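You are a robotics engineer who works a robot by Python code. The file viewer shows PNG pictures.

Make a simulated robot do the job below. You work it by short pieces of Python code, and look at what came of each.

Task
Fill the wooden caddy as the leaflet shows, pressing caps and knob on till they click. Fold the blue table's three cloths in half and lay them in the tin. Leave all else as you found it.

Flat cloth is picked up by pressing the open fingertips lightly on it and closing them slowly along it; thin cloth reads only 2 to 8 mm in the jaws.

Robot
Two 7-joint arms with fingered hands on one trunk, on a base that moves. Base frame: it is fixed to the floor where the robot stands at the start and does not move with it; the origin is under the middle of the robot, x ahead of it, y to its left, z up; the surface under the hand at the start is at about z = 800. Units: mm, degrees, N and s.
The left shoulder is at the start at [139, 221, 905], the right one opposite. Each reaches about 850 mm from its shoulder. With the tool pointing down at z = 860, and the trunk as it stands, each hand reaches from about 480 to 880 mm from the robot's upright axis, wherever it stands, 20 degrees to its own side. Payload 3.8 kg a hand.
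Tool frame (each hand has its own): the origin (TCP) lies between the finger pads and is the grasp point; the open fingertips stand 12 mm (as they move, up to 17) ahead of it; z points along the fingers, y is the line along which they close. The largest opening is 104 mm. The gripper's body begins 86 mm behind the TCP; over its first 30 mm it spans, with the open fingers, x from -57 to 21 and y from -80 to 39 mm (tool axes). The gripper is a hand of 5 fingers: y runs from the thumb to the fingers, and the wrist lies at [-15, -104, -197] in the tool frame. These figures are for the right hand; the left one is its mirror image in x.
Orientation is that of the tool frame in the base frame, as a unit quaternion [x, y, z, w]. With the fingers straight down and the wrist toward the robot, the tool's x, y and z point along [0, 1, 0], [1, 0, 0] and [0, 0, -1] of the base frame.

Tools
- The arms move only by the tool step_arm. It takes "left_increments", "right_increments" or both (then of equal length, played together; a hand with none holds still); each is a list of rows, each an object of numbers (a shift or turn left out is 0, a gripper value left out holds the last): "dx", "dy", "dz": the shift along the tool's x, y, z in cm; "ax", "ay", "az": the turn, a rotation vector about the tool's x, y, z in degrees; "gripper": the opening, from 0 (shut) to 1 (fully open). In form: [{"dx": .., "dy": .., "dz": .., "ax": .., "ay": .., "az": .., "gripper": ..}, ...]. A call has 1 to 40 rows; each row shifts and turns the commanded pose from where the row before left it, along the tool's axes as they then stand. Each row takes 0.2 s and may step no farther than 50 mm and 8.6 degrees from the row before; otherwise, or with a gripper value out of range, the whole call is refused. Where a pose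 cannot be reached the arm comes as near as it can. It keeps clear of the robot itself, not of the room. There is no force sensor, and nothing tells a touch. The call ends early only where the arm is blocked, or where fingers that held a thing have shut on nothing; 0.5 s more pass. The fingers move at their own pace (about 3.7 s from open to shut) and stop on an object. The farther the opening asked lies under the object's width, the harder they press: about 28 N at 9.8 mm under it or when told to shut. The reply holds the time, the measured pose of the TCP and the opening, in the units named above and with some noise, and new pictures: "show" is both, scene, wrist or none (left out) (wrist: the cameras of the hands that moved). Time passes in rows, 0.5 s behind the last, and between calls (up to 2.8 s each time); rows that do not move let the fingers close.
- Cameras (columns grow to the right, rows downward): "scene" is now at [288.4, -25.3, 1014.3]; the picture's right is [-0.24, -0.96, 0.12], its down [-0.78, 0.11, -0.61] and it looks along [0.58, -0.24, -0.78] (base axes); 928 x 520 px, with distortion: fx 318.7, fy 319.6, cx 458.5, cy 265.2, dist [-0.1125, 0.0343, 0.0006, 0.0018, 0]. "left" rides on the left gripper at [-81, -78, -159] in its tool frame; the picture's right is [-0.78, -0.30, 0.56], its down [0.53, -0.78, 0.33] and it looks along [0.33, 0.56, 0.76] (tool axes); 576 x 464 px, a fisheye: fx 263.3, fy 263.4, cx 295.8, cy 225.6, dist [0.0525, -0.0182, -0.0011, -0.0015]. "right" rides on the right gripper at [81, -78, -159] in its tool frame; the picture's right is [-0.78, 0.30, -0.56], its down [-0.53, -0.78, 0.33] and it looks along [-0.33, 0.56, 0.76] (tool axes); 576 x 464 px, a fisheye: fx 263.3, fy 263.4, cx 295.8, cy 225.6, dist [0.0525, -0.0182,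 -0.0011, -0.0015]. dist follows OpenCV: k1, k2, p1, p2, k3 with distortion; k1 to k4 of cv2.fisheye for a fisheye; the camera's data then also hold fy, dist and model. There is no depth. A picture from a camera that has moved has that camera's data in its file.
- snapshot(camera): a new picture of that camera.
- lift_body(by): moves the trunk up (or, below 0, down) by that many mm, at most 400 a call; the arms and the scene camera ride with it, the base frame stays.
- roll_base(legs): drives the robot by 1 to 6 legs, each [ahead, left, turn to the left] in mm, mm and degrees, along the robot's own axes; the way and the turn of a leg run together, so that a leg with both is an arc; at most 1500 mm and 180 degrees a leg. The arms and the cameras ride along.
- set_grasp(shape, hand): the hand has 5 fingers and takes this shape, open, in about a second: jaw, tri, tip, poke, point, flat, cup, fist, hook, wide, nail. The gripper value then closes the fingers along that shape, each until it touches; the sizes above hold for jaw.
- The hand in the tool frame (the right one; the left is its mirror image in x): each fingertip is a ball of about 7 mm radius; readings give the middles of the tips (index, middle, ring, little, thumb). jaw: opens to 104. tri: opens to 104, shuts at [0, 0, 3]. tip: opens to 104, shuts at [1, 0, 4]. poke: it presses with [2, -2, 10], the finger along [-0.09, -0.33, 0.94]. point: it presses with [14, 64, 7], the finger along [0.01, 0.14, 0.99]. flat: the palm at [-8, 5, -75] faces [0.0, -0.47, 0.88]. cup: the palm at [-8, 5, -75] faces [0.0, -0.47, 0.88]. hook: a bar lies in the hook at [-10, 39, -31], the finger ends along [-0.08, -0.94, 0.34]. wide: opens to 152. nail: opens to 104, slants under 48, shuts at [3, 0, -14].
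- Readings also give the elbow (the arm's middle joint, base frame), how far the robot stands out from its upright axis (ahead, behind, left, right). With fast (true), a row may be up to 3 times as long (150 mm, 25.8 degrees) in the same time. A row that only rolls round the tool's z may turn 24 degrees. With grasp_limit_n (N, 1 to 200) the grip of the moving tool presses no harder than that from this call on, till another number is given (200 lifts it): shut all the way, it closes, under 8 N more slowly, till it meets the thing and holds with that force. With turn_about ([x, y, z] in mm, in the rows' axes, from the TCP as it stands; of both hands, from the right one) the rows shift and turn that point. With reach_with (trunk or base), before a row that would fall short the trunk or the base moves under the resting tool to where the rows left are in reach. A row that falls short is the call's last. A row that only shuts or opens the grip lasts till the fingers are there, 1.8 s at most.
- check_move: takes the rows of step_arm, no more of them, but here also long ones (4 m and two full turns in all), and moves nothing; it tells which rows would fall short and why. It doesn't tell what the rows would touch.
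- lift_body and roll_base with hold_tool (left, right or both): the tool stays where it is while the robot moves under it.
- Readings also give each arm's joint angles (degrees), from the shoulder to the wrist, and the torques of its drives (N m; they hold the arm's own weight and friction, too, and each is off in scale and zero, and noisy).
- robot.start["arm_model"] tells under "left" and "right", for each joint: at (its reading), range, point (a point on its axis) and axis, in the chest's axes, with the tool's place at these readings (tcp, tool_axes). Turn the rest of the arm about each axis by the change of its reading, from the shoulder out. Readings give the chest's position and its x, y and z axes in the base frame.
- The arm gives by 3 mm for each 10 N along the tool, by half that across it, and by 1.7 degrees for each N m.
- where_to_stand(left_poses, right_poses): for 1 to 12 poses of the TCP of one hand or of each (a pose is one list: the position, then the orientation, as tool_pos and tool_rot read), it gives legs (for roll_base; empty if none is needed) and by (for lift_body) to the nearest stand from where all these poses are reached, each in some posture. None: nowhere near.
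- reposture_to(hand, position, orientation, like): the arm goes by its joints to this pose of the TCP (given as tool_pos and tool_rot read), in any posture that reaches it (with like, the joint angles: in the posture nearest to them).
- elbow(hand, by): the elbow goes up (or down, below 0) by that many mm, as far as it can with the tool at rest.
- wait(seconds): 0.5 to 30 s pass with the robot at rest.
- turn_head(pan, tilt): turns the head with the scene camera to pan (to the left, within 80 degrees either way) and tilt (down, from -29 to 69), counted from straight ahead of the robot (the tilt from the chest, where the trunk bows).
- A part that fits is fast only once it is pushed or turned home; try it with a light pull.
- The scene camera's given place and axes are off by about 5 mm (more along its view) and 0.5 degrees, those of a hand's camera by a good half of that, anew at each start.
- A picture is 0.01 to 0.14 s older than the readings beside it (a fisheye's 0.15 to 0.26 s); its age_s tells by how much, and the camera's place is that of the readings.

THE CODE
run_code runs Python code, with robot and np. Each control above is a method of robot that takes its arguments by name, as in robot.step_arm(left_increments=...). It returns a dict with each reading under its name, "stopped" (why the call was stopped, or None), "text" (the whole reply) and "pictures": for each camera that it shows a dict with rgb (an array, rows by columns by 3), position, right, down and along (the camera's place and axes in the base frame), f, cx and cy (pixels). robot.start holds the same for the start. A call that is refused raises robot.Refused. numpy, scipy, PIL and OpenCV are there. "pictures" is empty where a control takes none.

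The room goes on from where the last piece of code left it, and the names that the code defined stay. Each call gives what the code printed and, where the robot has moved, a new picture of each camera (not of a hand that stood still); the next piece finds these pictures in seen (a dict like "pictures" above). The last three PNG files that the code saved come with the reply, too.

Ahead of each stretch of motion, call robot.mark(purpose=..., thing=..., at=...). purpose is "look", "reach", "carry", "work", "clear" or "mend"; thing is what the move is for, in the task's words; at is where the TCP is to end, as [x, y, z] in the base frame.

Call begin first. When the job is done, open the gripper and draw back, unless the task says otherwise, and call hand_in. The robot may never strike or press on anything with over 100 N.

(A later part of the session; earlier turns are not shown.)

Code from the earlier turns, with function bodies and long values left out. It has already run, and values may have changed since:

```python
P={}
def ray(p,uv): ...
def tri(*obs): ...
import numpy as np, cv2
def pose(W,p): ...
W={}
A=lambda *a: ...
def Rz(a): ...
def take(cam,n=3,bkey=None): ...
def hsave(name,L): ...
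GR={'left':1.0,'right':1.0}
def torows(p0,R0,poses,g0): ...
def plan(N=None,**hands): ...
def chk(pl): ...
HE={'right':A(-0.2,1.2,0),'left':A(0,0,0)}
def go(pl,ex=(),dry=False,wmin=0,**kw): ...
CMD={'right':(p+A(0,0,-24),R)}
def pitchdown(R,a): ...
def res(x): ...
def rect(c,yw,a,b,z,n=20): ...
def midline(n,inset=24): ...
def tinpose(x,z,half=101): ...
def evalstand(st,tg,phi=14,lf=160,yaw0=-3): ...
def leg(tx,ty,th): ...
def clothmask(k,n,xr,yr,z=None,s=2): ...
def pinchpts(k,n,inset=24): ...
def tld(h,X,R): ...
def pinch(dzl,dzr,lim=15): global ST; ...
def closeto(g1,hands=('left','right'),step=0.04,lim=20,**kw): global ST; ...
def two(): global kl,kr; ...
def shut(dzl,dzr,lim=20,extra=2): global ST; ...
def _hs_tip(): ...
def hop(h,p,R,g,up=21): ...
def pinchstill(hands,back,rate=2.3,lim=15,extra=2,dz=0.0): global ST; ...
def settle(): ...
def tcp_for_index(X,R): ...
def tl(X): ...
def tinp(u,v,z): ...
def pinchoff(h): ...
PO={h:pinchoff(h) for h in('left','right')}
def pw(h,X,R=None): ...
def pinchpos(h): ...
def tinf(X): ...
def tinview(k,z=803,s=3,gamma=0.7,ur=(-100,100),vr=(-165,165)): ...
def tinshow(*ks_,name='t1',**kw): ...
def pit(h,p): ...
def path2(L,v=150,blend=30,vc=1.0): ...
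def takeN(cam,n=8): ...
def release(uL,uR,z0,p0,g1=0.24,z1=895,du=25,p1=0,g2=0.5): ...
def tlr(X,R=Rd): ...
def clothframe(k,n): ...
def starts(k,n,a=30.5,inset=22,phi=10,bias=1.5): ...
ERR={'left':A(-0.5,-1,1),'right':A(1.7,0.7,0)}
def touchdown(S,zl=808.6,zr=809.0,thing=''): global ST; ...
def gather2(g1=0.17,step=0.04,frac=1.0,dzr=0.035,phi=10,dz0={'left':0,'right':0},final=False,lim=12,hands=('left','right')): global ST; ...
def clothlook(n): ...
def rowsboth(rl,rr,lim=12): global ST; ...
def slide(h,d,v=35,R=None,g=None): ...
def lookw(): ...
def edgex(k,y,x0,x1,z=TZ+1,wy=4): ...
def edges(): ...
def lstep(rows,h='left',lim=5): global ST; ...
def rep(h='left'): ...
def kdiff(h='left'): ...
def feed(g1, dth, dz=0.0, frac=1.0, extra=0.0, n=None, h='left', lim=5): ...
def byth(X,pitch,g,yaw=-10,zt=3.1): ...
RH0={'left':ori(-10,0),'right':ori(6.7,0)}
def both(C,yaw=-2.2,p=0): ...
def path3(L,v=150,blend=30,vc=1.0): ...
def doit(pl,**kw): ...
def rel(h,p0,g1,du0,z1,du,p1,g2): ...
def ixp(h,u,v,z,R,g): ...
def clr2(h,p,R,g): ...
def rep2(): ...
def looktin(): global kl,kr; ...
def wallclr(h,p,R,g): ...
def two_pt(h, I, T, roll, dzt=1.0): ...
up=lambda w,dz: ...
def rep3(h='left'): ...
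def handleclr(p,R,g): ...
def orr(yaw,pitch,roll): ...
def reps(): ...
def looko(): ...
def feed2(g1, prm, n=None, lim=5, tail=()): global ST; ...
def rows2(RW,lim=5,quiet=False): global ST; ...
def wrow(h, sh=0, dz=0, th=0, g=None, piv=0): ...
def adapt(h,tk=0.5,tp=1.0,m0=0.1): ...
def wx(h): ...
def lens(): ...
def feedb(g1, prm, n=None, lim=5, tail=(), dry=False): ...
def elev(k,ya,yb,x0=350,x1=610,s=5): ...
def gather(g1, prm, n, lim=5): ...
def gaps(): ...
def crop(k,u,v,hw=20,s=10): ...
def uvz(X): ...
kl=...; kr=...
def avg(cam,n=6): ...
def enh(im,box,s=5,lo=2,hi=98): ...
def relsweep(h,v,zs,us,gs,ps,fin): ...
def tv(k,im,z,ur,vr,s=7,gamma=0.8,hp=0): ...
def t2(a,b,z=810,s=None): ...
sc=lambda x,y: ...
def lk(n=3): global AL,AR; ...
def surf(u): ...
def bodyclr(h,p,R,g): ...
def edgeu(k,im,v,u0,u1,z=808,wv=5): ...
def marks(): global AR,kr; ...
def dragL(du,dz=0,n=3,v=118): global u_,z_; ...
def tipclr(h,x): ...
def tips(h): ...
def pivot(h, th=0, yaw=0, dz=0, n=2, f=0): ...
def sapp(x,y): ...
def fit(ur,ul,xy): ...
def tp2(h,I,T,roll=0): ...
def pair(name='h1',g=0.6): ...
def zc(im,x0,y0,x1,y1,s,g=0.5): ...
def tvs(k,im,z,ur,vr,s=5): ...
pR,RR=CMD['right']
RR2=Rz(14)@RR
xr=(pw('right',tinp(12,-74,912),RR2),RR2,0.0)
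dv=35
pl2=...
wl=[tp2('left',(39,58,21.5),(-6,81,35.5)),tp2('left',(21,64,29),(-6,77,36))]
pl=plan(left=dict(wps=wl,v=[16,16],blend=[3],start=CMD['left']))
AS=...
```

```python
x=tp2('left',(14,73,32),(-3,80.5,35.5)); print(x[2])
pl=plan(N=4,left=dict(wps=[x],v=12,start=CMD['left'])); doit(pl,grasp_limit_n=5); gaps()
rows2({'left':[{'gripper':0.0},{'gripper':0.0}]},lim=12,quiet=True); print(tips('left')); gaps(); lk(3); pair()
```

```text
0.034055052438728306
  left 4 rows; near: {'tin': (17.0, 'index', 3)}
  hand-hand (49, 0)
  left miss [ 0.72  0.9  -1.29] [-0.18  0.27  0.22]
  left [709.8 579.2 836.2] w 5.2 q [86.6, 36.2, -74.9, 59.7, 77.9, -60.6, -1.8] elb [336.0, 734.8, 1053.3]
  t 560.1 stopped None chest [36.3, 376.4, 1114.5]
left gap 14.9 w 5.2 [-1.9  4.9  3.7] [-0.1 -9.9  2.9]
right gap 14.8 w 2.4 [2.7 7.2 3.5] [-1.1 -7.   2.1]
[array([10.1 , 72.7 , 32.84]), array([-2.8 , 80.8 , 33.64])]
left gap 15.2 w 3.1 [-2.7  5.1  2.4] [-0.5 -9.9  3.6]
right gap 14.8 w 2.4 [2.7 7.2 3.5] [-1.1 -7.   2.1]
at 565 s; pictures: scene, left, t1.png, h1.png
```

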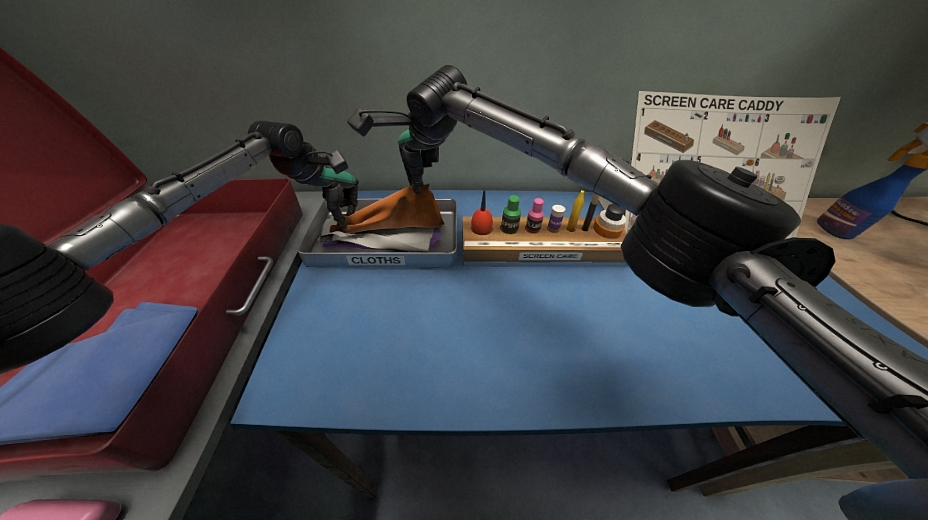

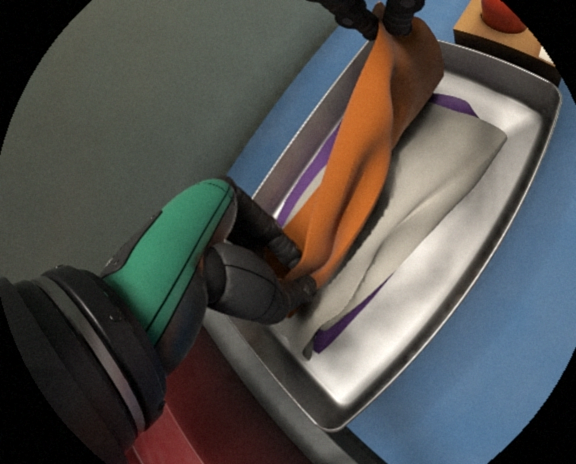

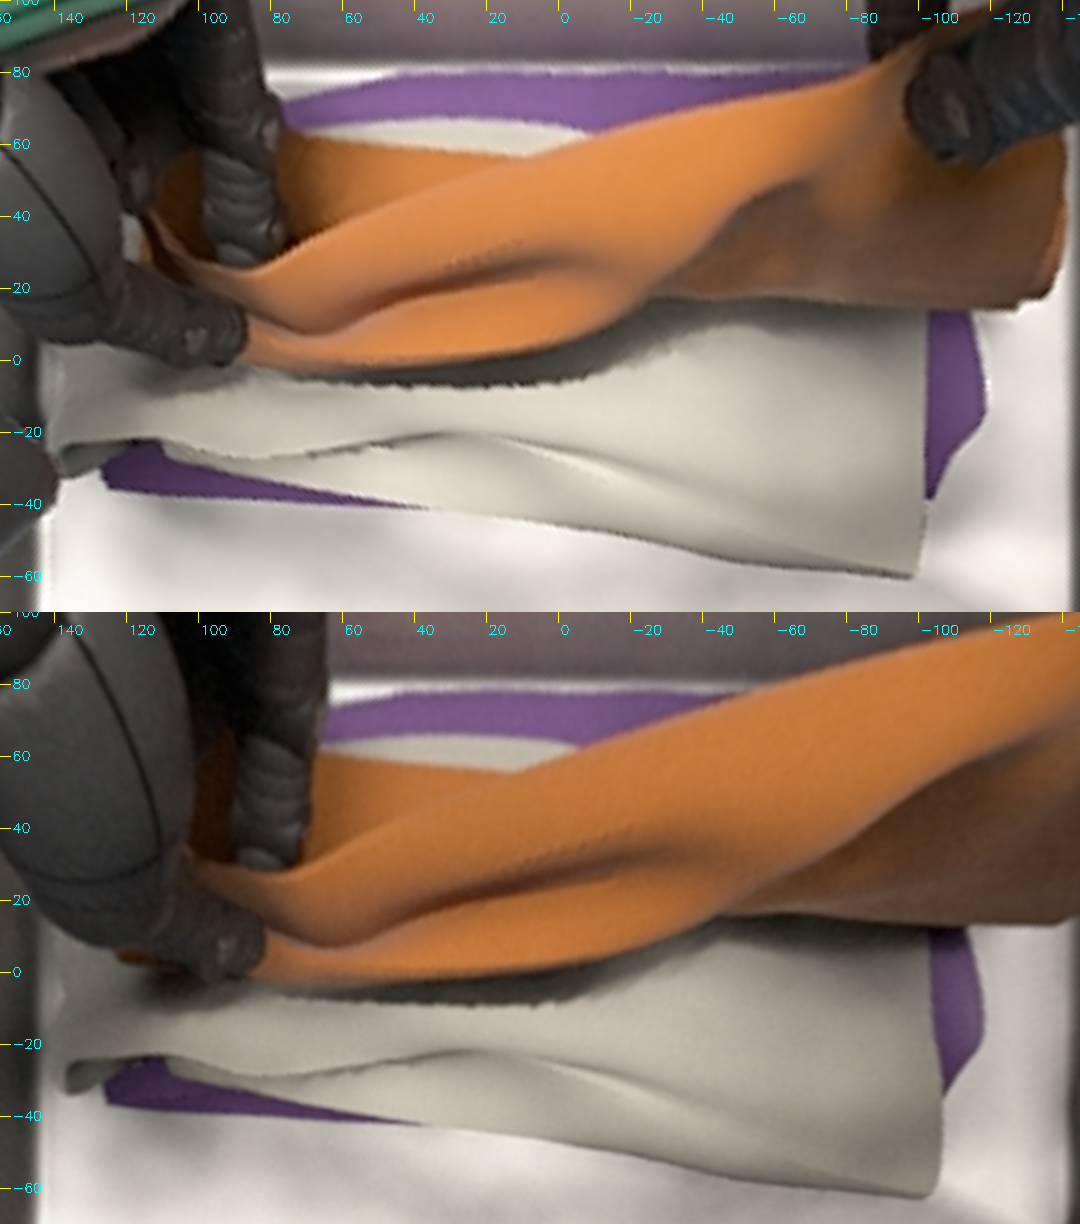

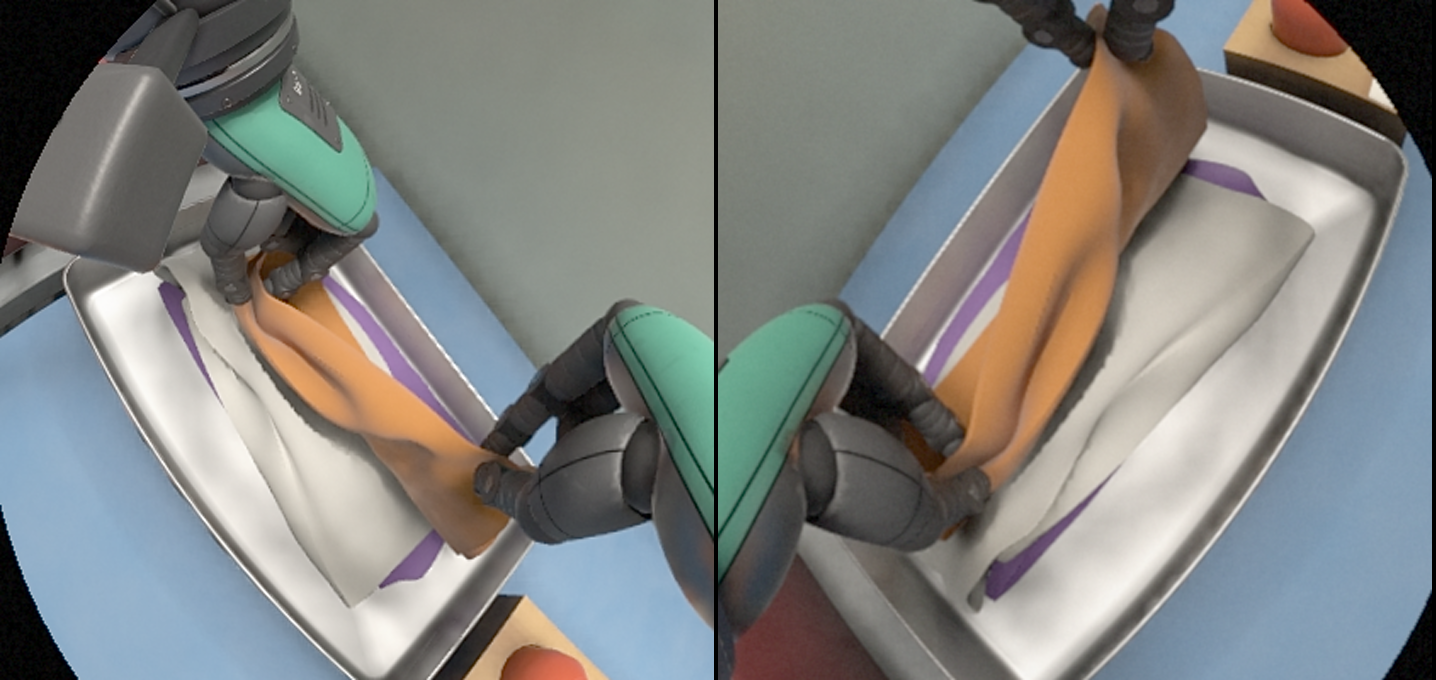

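```python
for h in('left','right'): PO[h]=pinchoff(h)
print([uvz(pinchpos(h)) for h in('left','right')],np.linalg.norm(pinchpos('left')-pinchpos('right')))
RH0['left']=orr(-19.2,0,0); RH0['right']=orr(10,0,0); D=168.0
RLm=Rz(4)@CMD['left'][1]; RRm=CMD['right'][1]
wl=[(pw('left',tinp(8,87,885),RLm),RLm,0.0),(pw('left',tinp(14,84,975),pit('left',8)),pit('left',8),0.0)]
wr=[(pw('right',tinp(12,-76,925),RRm),RRm,0.0),(pw('right',tinp(14,-84,975),pit('right',8)),pit('right',8),0.0)]
pl=plan(left=dict(wps=wl,v=[70,90],blend=[15],start=CMD['left']),right=dict(wps=wr,v=[17,50],blend=[5],start=CMD['right']))
print([round(float(np.linalg.norm(a[0]+a[1]@(A(*HE['left'])+PO['left'])+ERR['left']-b[0]-b[1]@(A(*HE['right'])+PO['right'])-ERR['right'])),0) for a,b in zip(pl['left'][1],pl['right'][1])])
print(go(pl,ex=('table',),dry=True))
```

```text
[array([  3.7,  76.7, 832.5]), array([ 12.8, -73.4, 911.1])] 169.699578739395
[168.0, 168.0, 167.0, 167.0, 167.0, 167.0, 167.0, 167.0, 167.0, 167.0, 168.0, 168.0]
  left 12 rows; near: {'tin': (16.7, 'thumb', 0)}
  right 12 rows; near: {}
  hand-hand (19, 11)
True
at 568 s; pictures: scene
```

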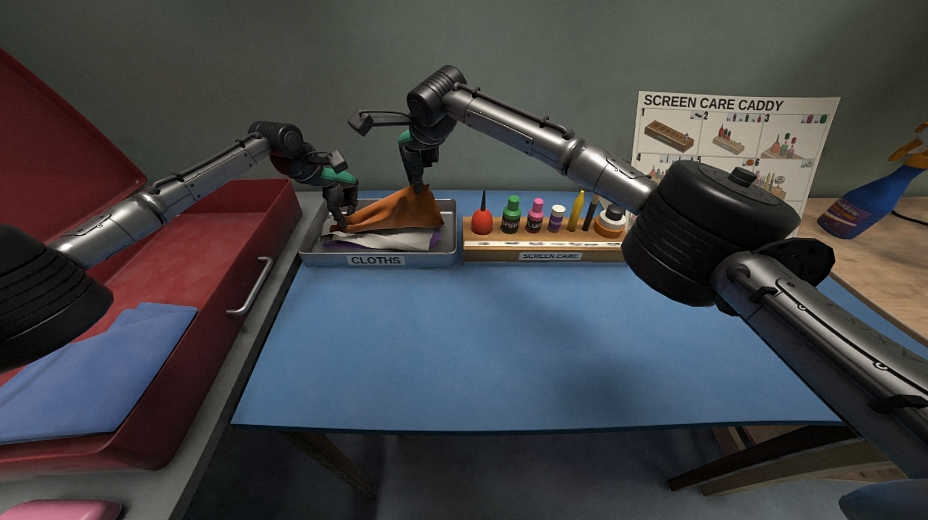

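```python
robot.mark(purpose='mend',thing='orange cloth',at=list(wl[-1][0].round(0)))
doit(pl,grasp_limit_n=12); gaps(); lk(4); AS=avg('scene',4); ks=take('scene'); W['e_'+ks]=W['e_S267'].copy()
pair(); hsave('z2',[zc(AS,290,130,470,280,6,0.6)])
```

```text
left 12 rows; near: {'tin': (16.7, 'thumb', 0)}
  right 12 rows; near: {}
  hand-hand (19, 11)
  left miss [ 0.46  1.26 -1.98] [-0.09  0.25 -0.15]
  right miss [ 0.42 -0.01 -0.29] [-0.32  0.12  0.15]
  left [719.  587.8 977.3] w 3.1 q [94.1, 46.8, -70.8, 77.8, 70.5, -59.9, 13.4] elb [310.9, 781.1, 1090.9]
  right [706.4 412.6 978. ] w 2.4 q [101.1, 6.1, -80.3, 61.4, 53.1, -67.2, 46.2] elb [359.8, 140.2, 1113.1]
  t 570.8 stopped None chest [36.4, 376.4, 1114.2]
left gap 15.2 w 3.1 [-2.7  5.1  2.4] [-0.5 -9.9  3.6]
right gap 14.8 w 2.4 [2.7 7.2 3.5] [-1.1 -7.   2.1]
at 572 s; pictures: scene, right, left, t1.png, h1.png, z2.png
```

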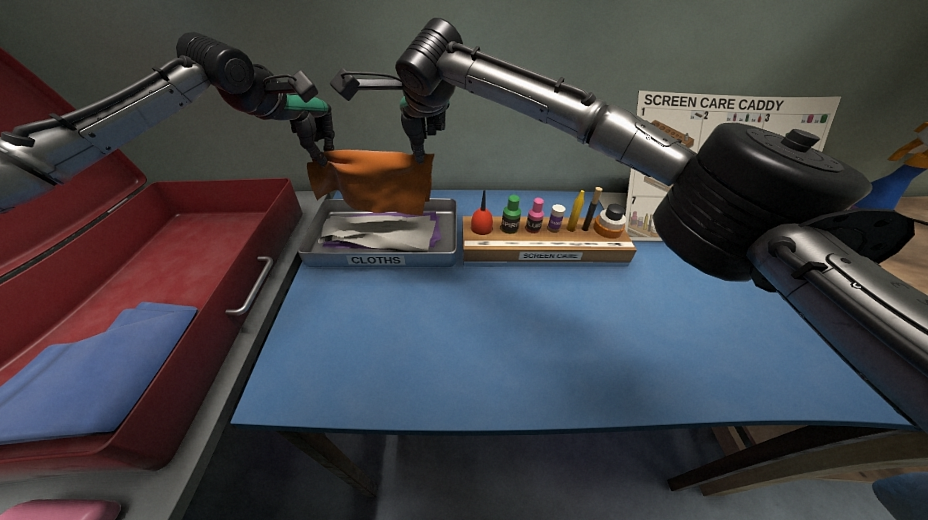

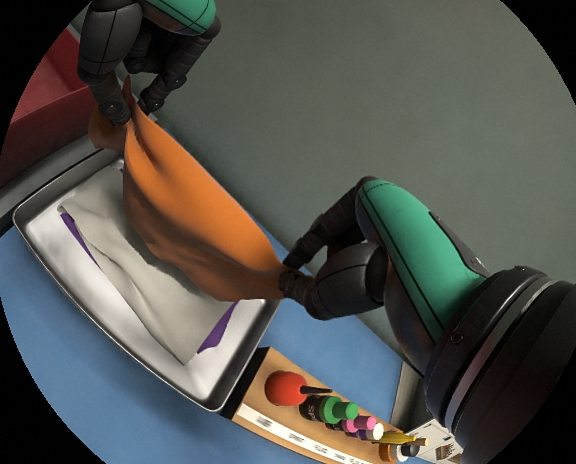

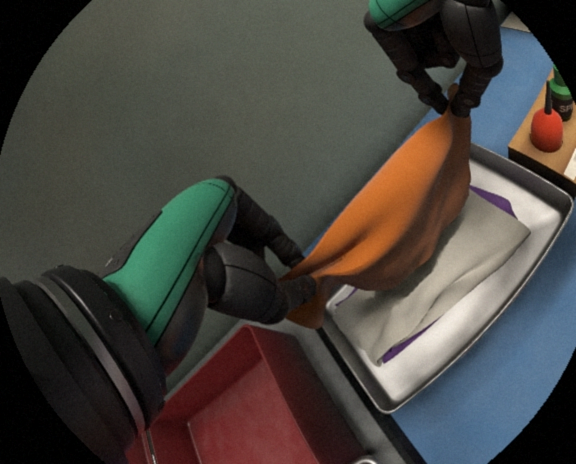

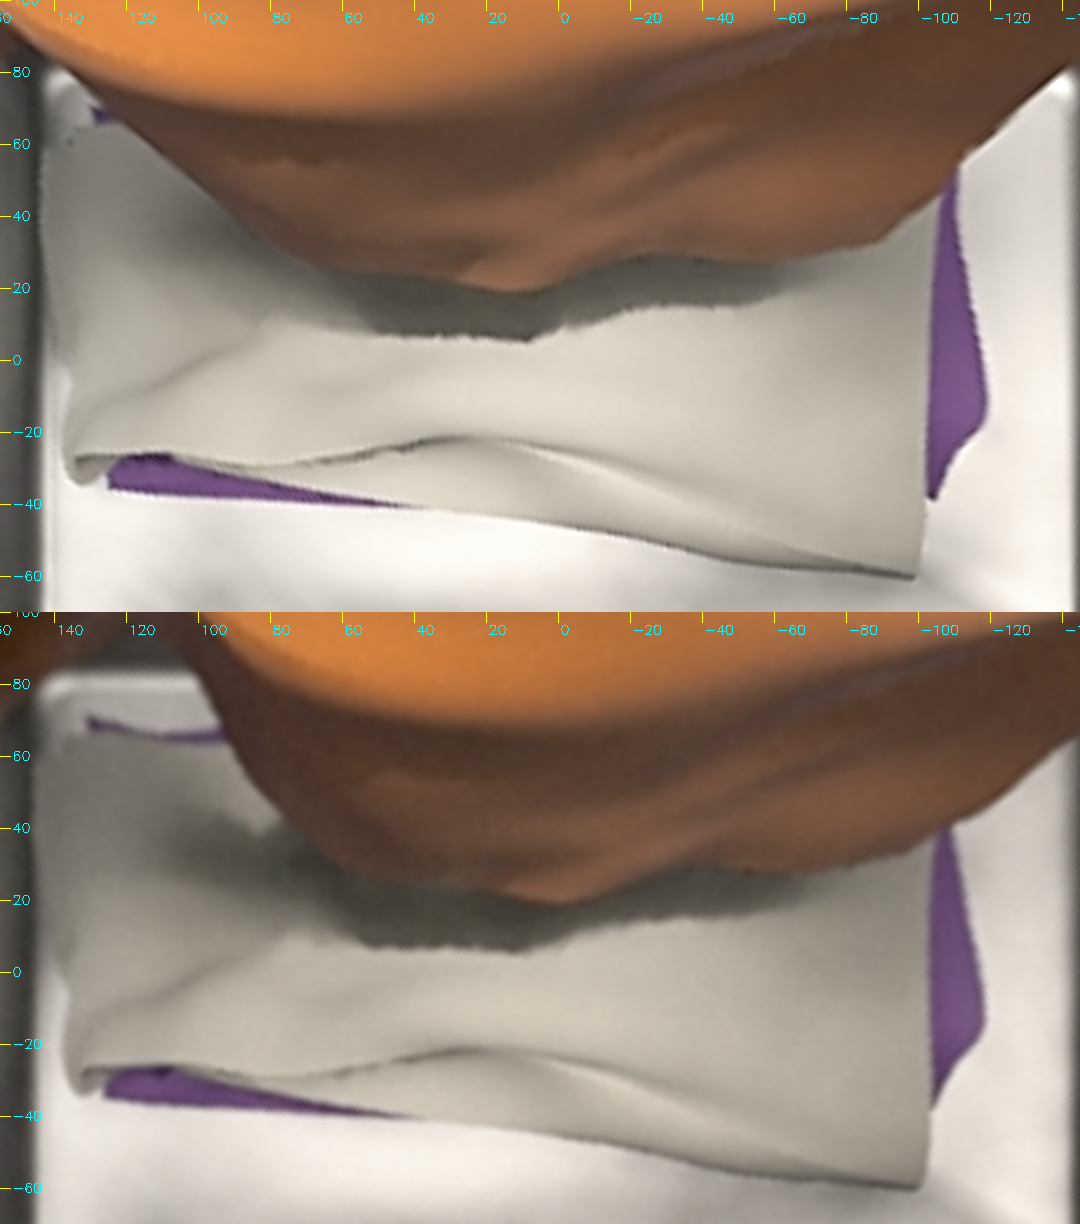

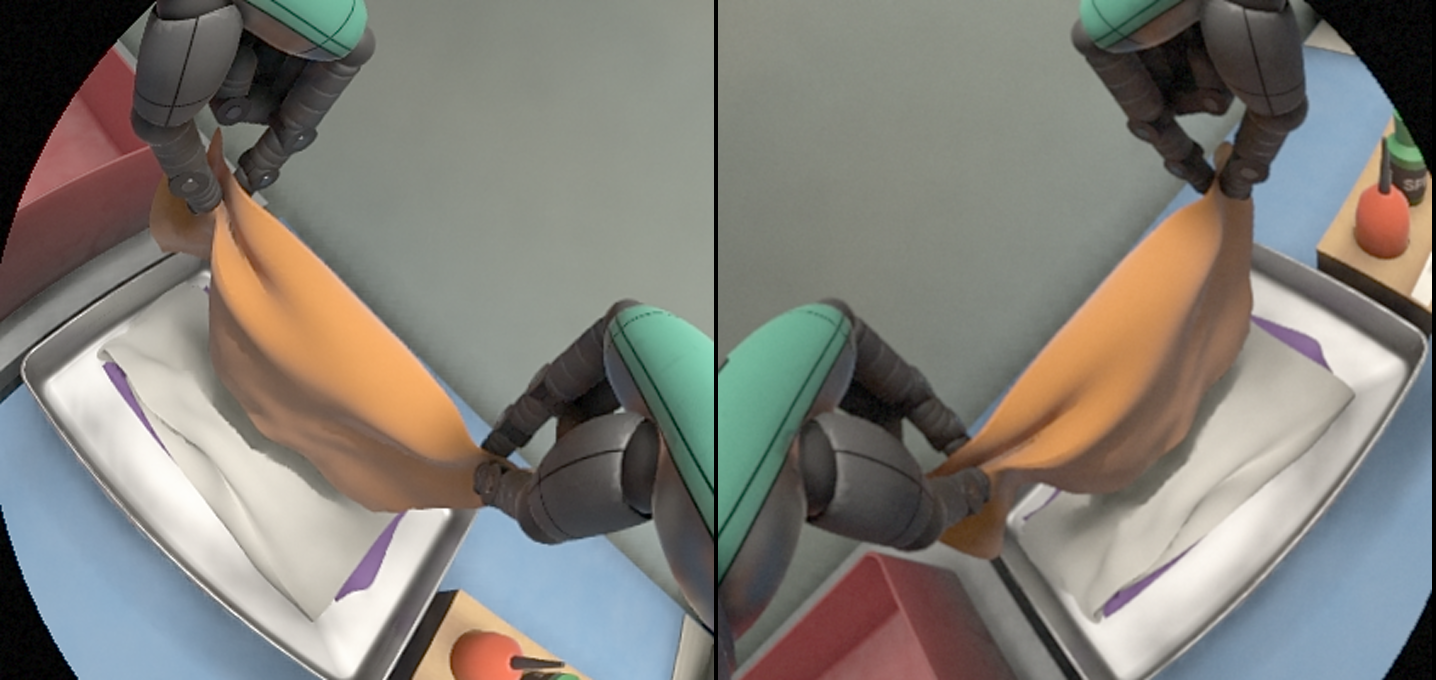

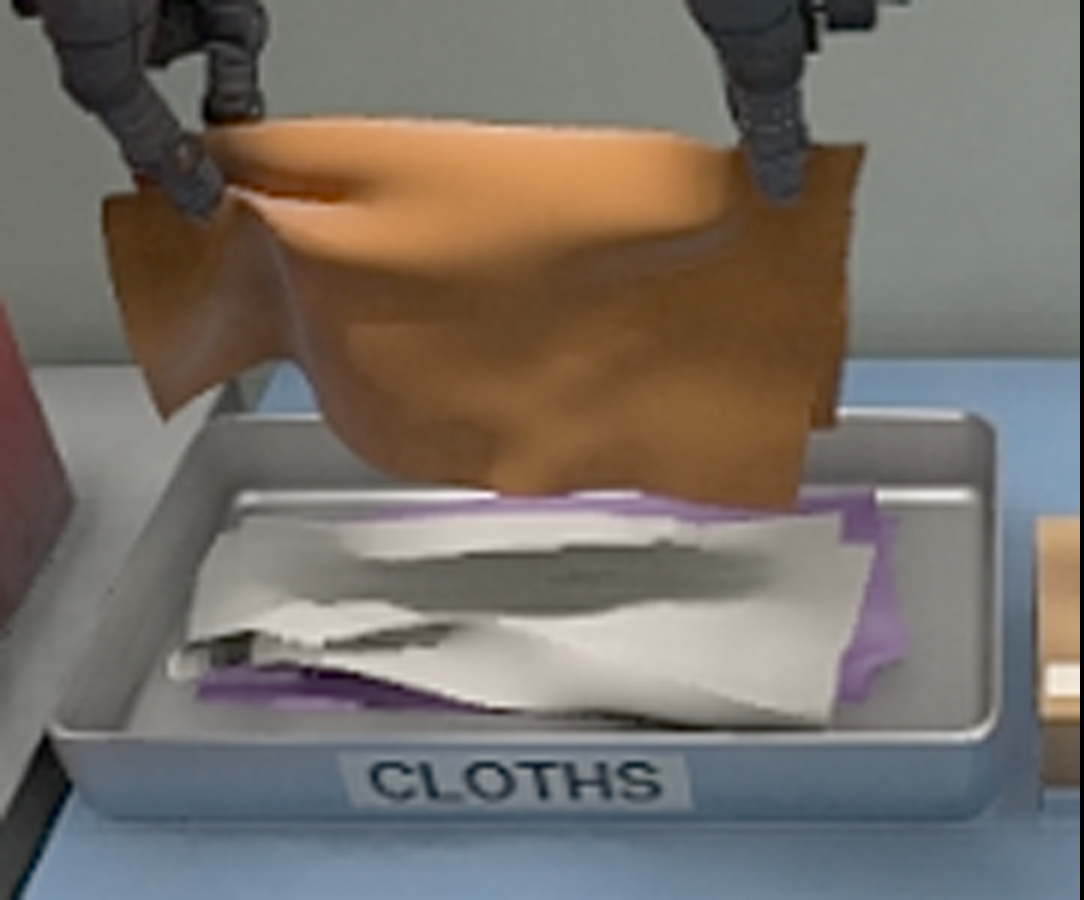

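```python
qr,ql,qs=[pose(W,P[k]) for k in(kr,kl,ks)]
AR,AL,AS=avg('right',8),avg('left',8),avg('scene',6)
def zg(im,x0,y0,x1,y1,s,g=0.5):
    o=np.ascontiguousarray(zc(im,x0,y0,x1,y1,s,g))
    for x in range((x0//10+1)*10,x1,10): c=int((x-x0+0.5)*s); cv2.line(o,(c,0),(c,6),(255,255,0),1); cv2.putText(o,str(x),(c+2,16),0,0.35,(0,255,255),1)
    for y in range((y0//10+1)*10,y1,10): c=int((y-y0+0.5)*s); cv2.line(o,(0,c),(6,c),(255,255,0),1); cv2.putText(o,str(y),(8,c+4),0,0.35,(0,255,0),1)
    return o
hsave('z1',[zg(AR,70,60,200,220,5),zg(AL,260,220,400,345,5)]); hsave('z2',[zg(AS,295,135,375,220,9)]); hsave('z3',[zg(AR,190,250,300,320,6),zg(AL,410,80,500,230,5)])
```

```text
at 572 s; pictures: z1.png, z2.png, z3.png
```

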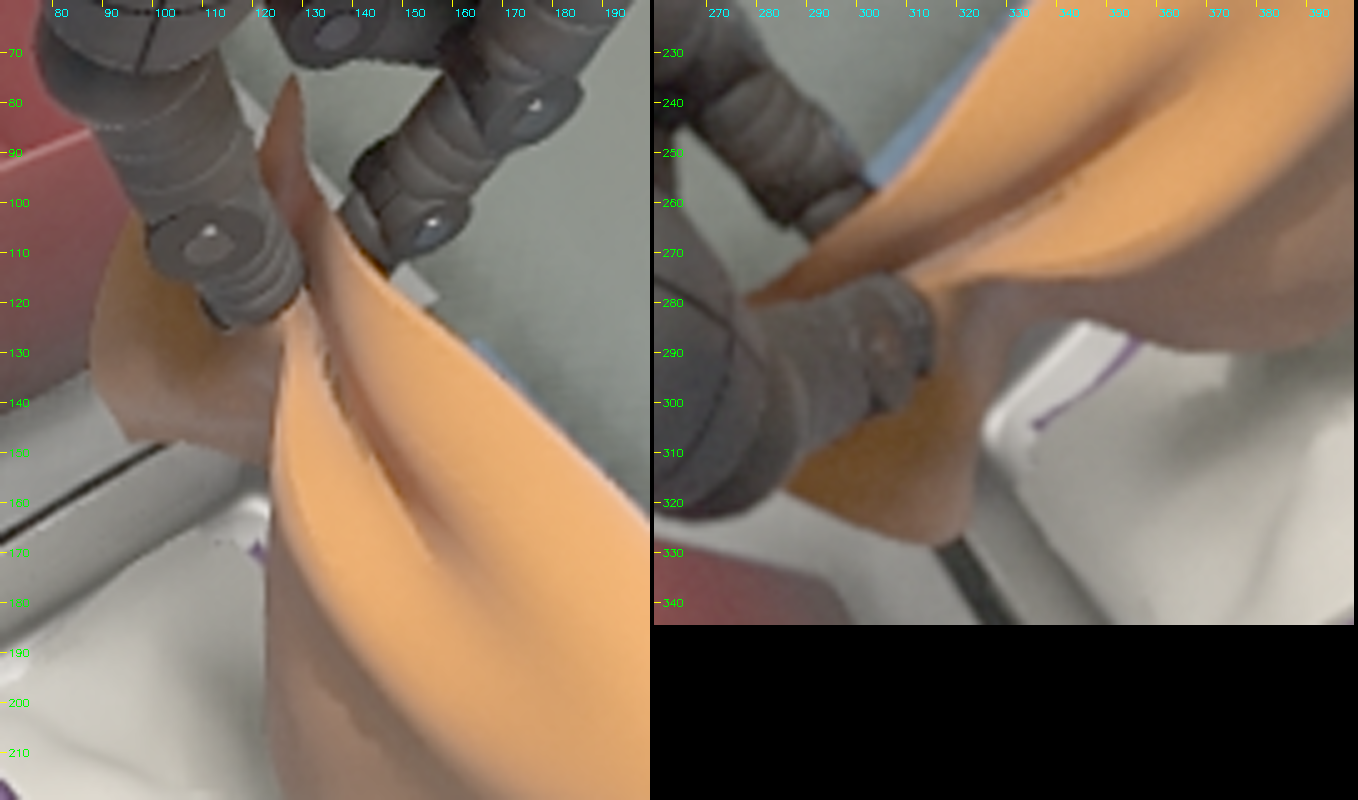

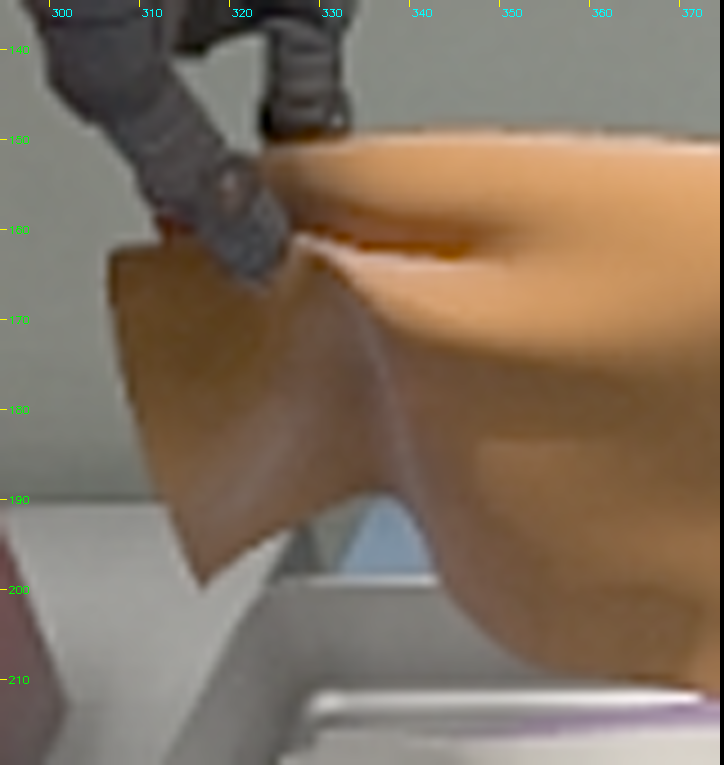

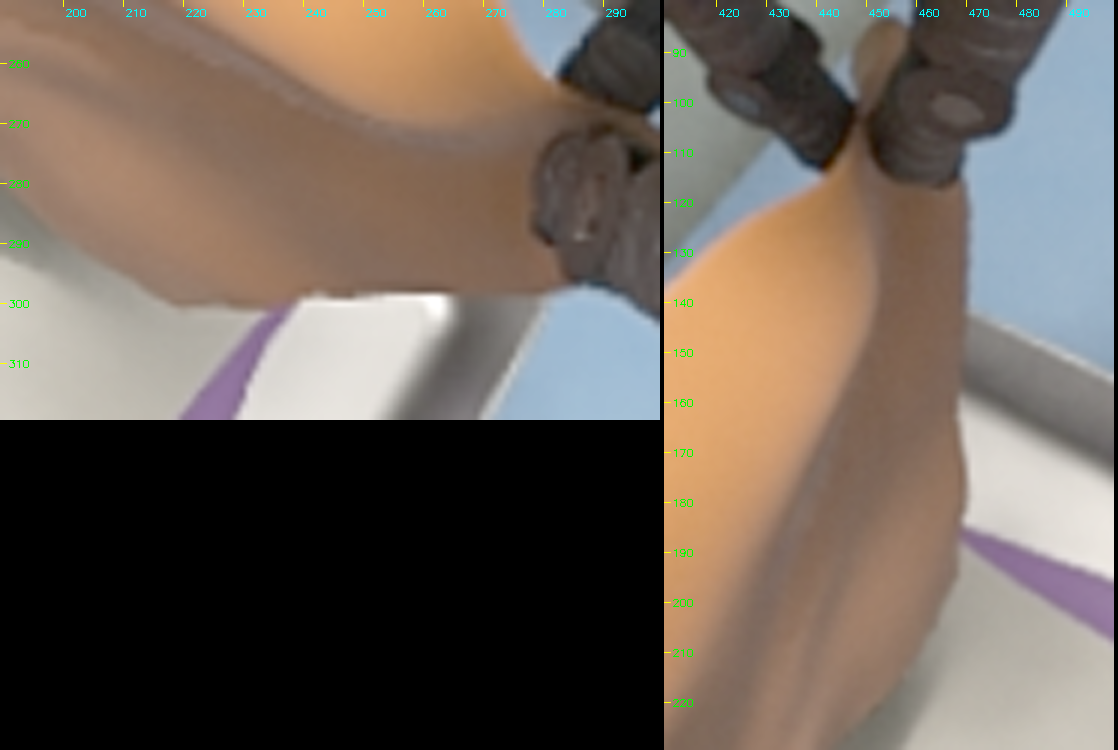

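```python
for nm,o in dict(nl=[(qr,(95.5,148)),(ql,(321,327)),(qs,(317,200))],nr=[(qr,(218.5,300.5)),(ql,(468.5,194.5)),(qs,(422.5,215))],notch=[(ql,(343,283.5)),(qs,(337,189.3))]).items():
    X,r=tri(*[(a,np.array(b,float)) for a,b in o]); print(nm,uvz(X),r)
for h in('left','right'): print(h,uvz(pinchpos(h)))
def alongray(q,uv,us):
    d=ray(q,np.array(uv,float))[0]; c=q['position']
    return [uvz(c+d*(u-uvz(c)[0])/(d@Rz(-2.2))[0]) for u in us]
print('far right',alongray(qs,(428.9,201),(10,20,30,40)))
print('crest right',alongray(qs,(433.7,153.6),(10,14,18)))
print('left top corner',alongray(qs,(306.7,163),(0,10,20)))
print('mid low',alongray(qs,(375,212),(0,5,10)))
```

```text
nl [ 23.2 134.1 879.4] [[-0.5, -1.2], [1.5, -1.7], [-0.6, 0.2]]
nr [ 17.8 -82.  843.1] [[0.8, 0.3], [-0.1, -0.3], [-0.5, 0.3]]
notch [ 27.7  84.2 902.1] [[-0.6, 1.7], [0.8, -0.3]]
left [ 14.4  85.3 973. ]
right [ 14.4 -84.  974.7]
far right [array([ 10. , -99.1, 883.7]), array([ 20. , -98.1, 876.9]), array([ 30. , -97.1, 870.1]), array([ 40. , -96.1, 863.4])]
crest right [array([  10. , -112.9,  983.6]), array([  14. , -112.6,  981.6]), array([  18. , -112.3,  979.7])]
left top corner [array([  0. , 116.5, 974.7]), array([ 10. , 121.6, 969.6]), array([ 20. , 126.8, 964.5])]
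mid low [array([  0. ,   9.7, 865. ]), array([  5. ,  11.2, 861.4]), array([ 10. ,  12.8, 857.8])]
at 572 s; pictures: none, as the robot has not moved
```

```python
L=[(62,908,18,72,950,20),(52,894,16,61,936,18),(35,882,14,36,921,15),(67,872,22,71,910,24),(66,863,22,69,901,24),(45,852,20,40,888,22)]
pl=path3(L,v=75,blend=6,vc=1)
print([wallclr('left',p,R,g) for p,R,g in pl['left'][1] if wallclr('left',p,R,g)])
print(go(pl,ex=('table',),dry=True)); print(len(pl['left'][0]))
for a,b in zip(pl['left'][1],pl['right'][1]): print(uvz(a[0]+a[1]@(A(*HE['left'])+PO['left'])+ERR['left']),uvz(b[0]+b[1]@(A(*HE['right'])+PO['right'])+ERR['right']))
```

```text
[]
  left 15 rows; near: {'tin': (17.2, 'thumb', 12)}
  right 15 rows; near: {}
  hand-hand (16, 4)
True
15
[ 15.6  83.9 972.8] [ 16.5 -83.8 973.9]
[ 20.4  83.8 966. ] [ 24.1 -83.3 970.6]
[ 28.2  83.5 955.2] [ 36.3 -82.5 965.4]
[ 36.6  83.1 943.4] [ 49.5 -81.7 959.7]
[ 45.   82.8 931.7] [ 62.7 -80.8 954. ]
[ 53.4  82.5 920. ] [ 67.6 -80.2 944.3]
[ 60.3  82.2 907.6] [ 57.6 -80.3 934. ]
[ 52.8  82.2 895.5] [ 45.2 -80.5 926.5]
[ 41.5  82.5 886.6] [ 43.4 -80.7 918.7]
[ 45.   82.7 878.9] [ 57.1 -80.8 914.4]
[ 59.   82.8 874.5] [ 69.8 -80.8 908.5]
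[ 65.6  82.8 864.5] [ 62.2 -80.9 898. ]
[ 54.7  82.9 857.1] [ 50.  -80.9 892.5]
[ 47.4  83.  853.3] [ 42.5 -81.  889.1]
[ 45.  83. 852.] [ 40. -81. 888.]
at 572 s; pictures: scene
```

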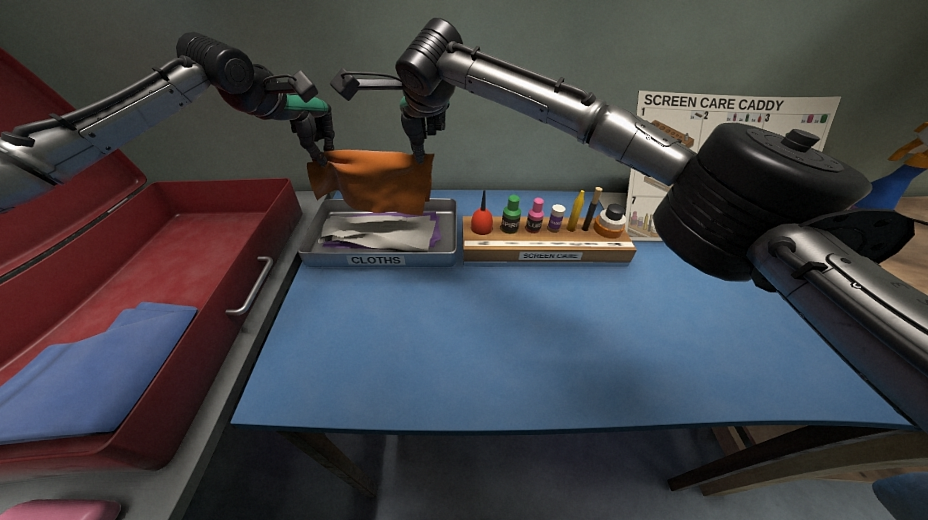

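```python
def path4(L,ns,vc=1.0,gs=None):
    cur=[]
    for h in('left','right'):
        p,R=CMD[h]; q=uvz(p+ERR[h]+R@(A(*HE[h])+PO[h])); cur+=[q[0],q[2],np.degrees(np.arcsin(R[2,1]))]
    K=np.array([cur]+[list(l) for l in L],float); t=np.r_[0,np.cumsum(ns)]
    from scipy.interpolate import PchipInterpolator
    S=PchipInterpolator(t,K,axis=0)(np.arange(1,t[-1]+1)); ps={'left':[],'right':[]}
    for uL,zL,pL,uR,zR,pR in S:
        hw=np.sqrt(D*D-(uL-uR)**2-(zL-zR)**2)/2
        ps['left'].append((pw('left',tinp(uL,vc+hw,zL),pit('left',pL)),pit('left',pL),GR['left'])); ps['right'].append((pw('right',tinp(uR,vc-hw,zR),pit('right',pR)),pit('right',pR),GR['right']))
    return {h:(torows(*CMD[h],ps[h],GR[h]),ps[h]) for h in ps}
L=[(62,908,18,72,950,20),(52,894,16,61,936,18),(35,882,14,36,921,15),(67,872,22,71,910,24),(66,864,22,69,902,24)]
pl=path4(L,[7,2,3,4,2])
if go(pl,ex=('table',),dry=True):
    robot.mark(purpose='carry',thing='orange cloth',at=list(pl['left'][1][-1][0].round(0)))
    doit(pl,grasp_limit_n=12); gaps(); lk(3); AS=avg('scene',3); pair(); hsave('z2',[zc(AS,290,150,470,280,6,0.6)])
```

```text
left 18 rows; near: {'tin': (19.0, 'thumb', 17)}
  right 18 rows; near: {}
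  hand-hand (19, 0)
  left 18 rows; near: {'tin': (19.0, 'thumb', 17)}
  right 18 rows; near: {}
  hand-hand (19, 0)
  left miss [ 0.05  0.99 -1.59] [0.2  0.18 0.08]
  right miss [ 0.22  0.28 -0.83] [-0.24  0.38  0.14]
  left [769.  584.4 867. ] w 3.1 q [80.6, 44.1, -73.7, 72.9, 51.4, -32.8, 21.4] elb [308.9, 770.0, 1036.1]
  right [760.5 414.  903.4] w 2.4 q [92.6, 4.1, -87.8, 56.4, 29.7, -49.4, 60.1] elb [357.4, 151.0, 1067.1]
  t 575.7 stopped None chest [36.3, 376.4, 1114.5]
left gap 15.2 w 3.1 [-2.7  5.1  2.4] [-0.5 -9.9  3.6]
right gap 14.8 w 2.4 [2.7 7.2 3.5] [-1.1 -7.   2.1]
at 580 s; pictures: scene, right, left, t1.png, h1.png, z2.png
```

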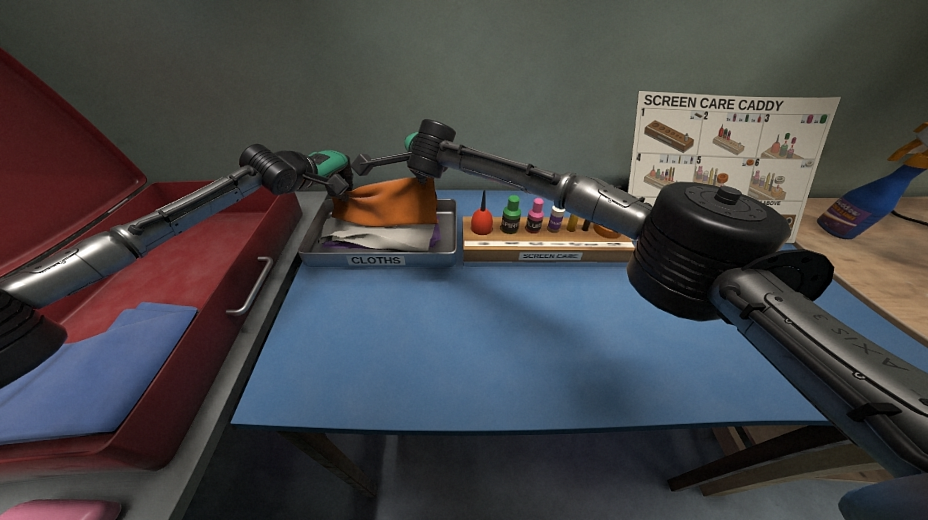

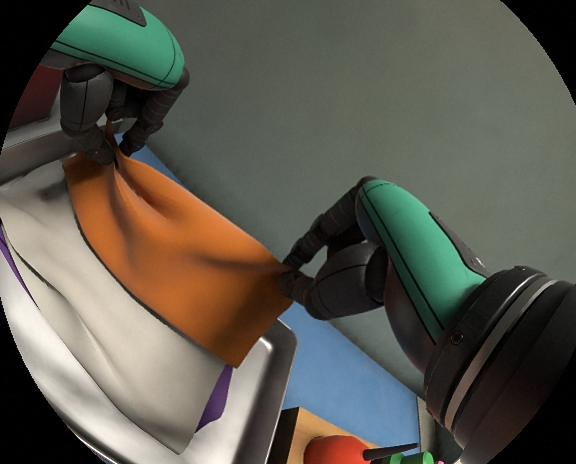

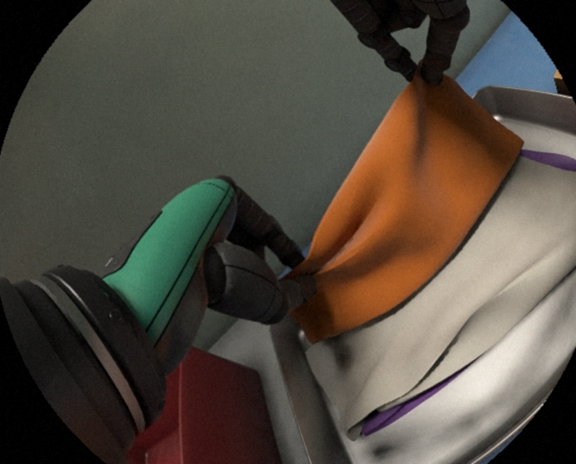

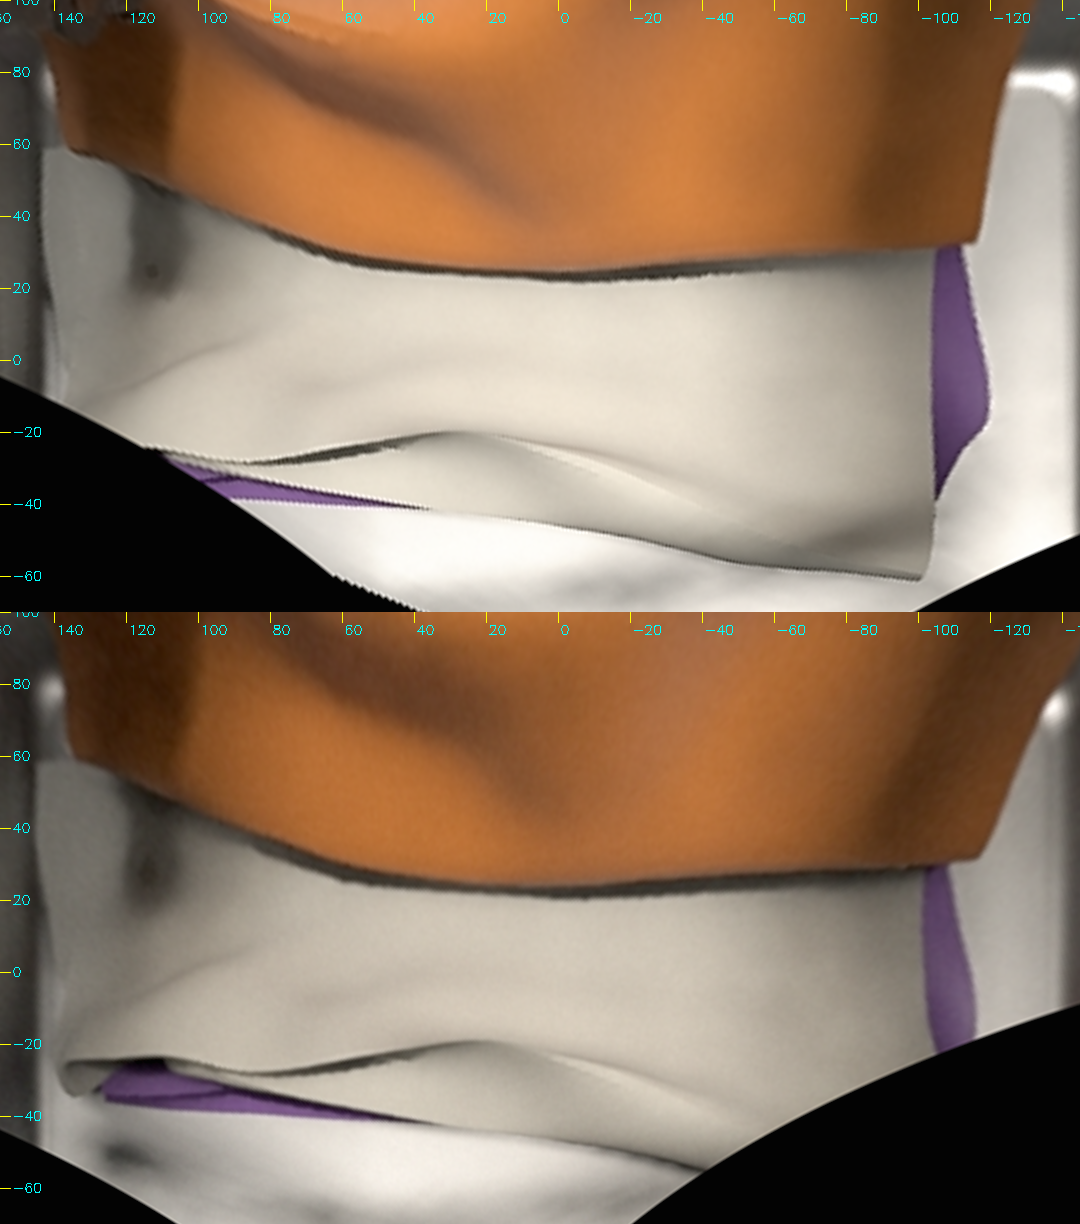

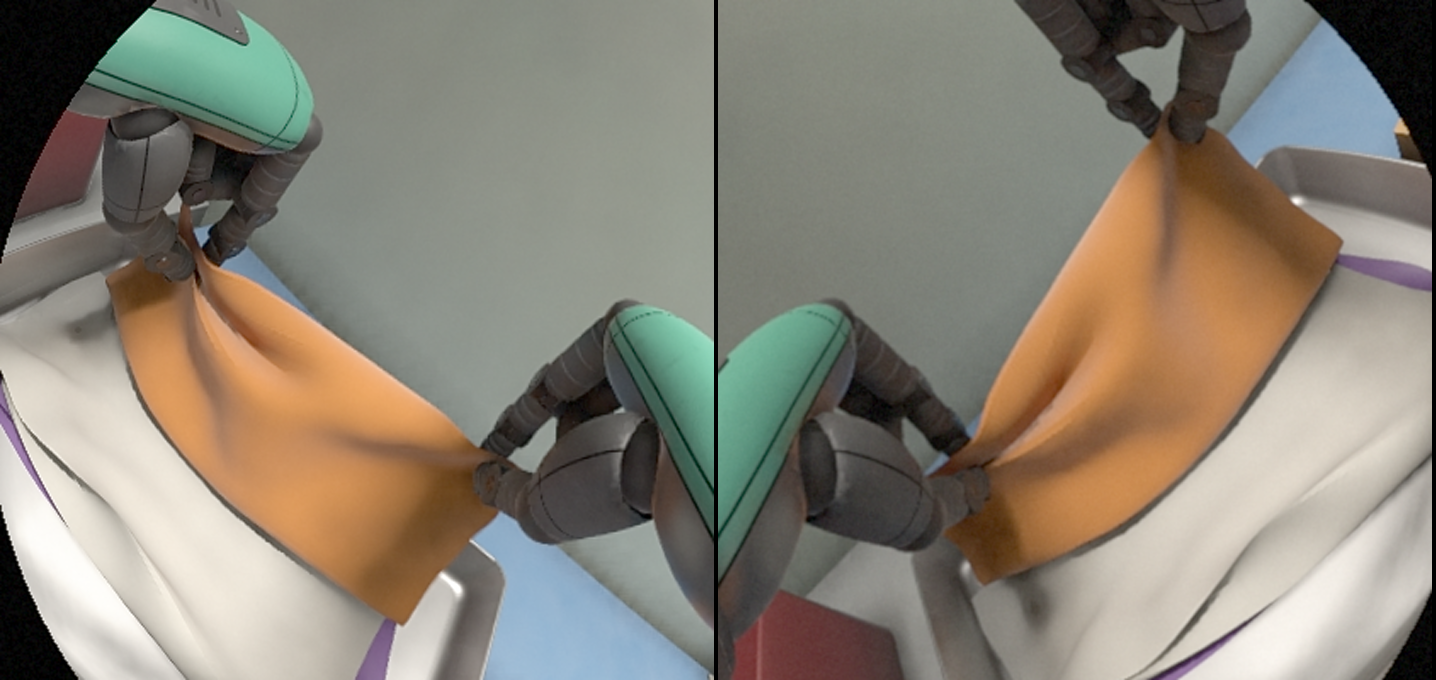

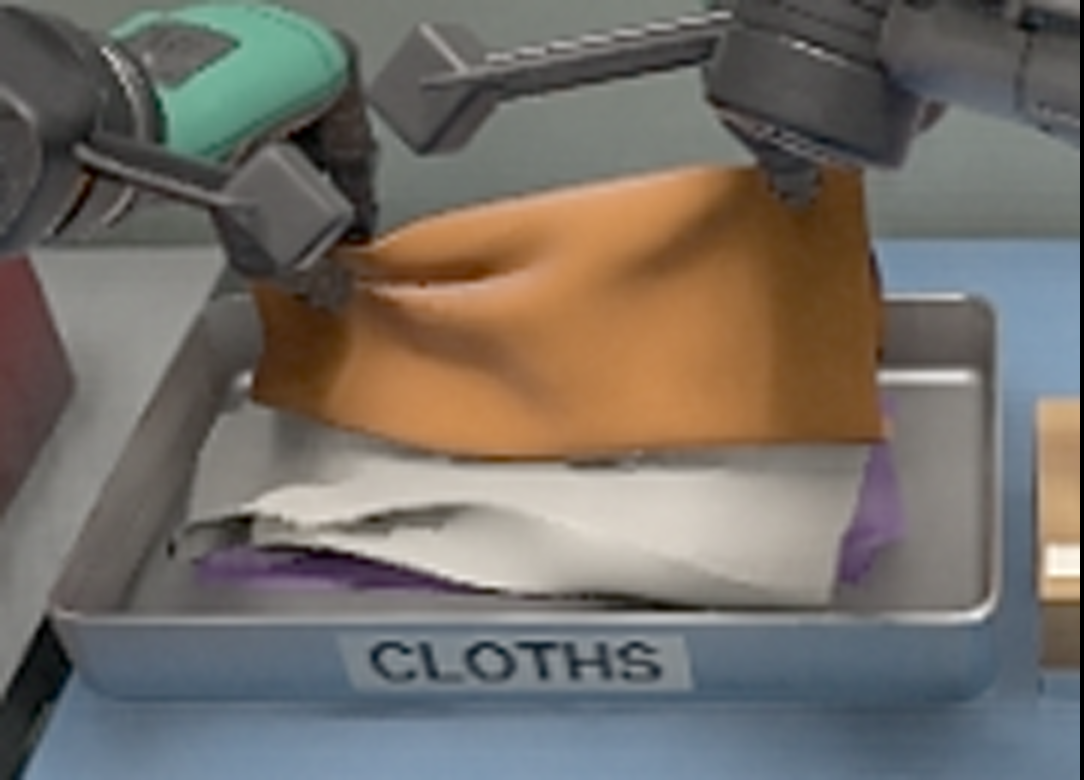

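```python
L=[(46,857,20,42,888,22),(26,852,16,14,870,19)]
pl=path4(L,[3,4],vc=1)
if go(pl,ex=('table',),dry=True):
    robot.mark(purpose='carry',thing='orange cloth',at=list(pl['left'][1][-1][0].round(0)))
    doit(pl,grasp_limit_n=12); gaps(); lk(5); AS=avg('scene',3); pair(); hsave('z2',[zc(AS,290,150,470,280,6,0.6)])
```

```text
left 7 rows; near: {'tin': (16.8, 'thumb', 5)}
  right 7 rows; near: {'tin': (23.3, 'thumb', 6)}
  hand-hand (21, 4)
  left 7 rows; near: {'tin': (16.8, 'thumb', 5)}
  right 7 rows; near: {'tin': (23.3, 'thumb', 6)}
  hand-hand (21, 4)
  left miss [ 1.01  0.99 -1.21] [ 0.35 -0.13  0.1 ]
  right miss [ 0.52  0.07 -0.58] [-0.1   0.13  0.18]
  left [730.7 587.4 855.3] w 3.1 q [79.5, 48.7, -73.7, 80.7, 53.7, -38.9, 22.9] elb [293.9, 788.1, 1037.8]
  right [706.  414.4 872. ] w 2.4 q [90.4, 10.4, -89.1, 71.2, 29.7, -56.9, 65.0] elb [353.0, 118.9, 1056.1]
  t 585.4 stopped None chest [36.3, 376.0, 1114.7]
left gap 15.2 w 3.1 [-2.7  5.1  2.4] [-0.5 -9.9  3.6]
right gap 14.8 w 2.4 [2.7 7.2 3.5] [-1.1 -7.   2.1]
at 591 s; pictures: scene, right, left, t1.png, h1.png, z2.png
```

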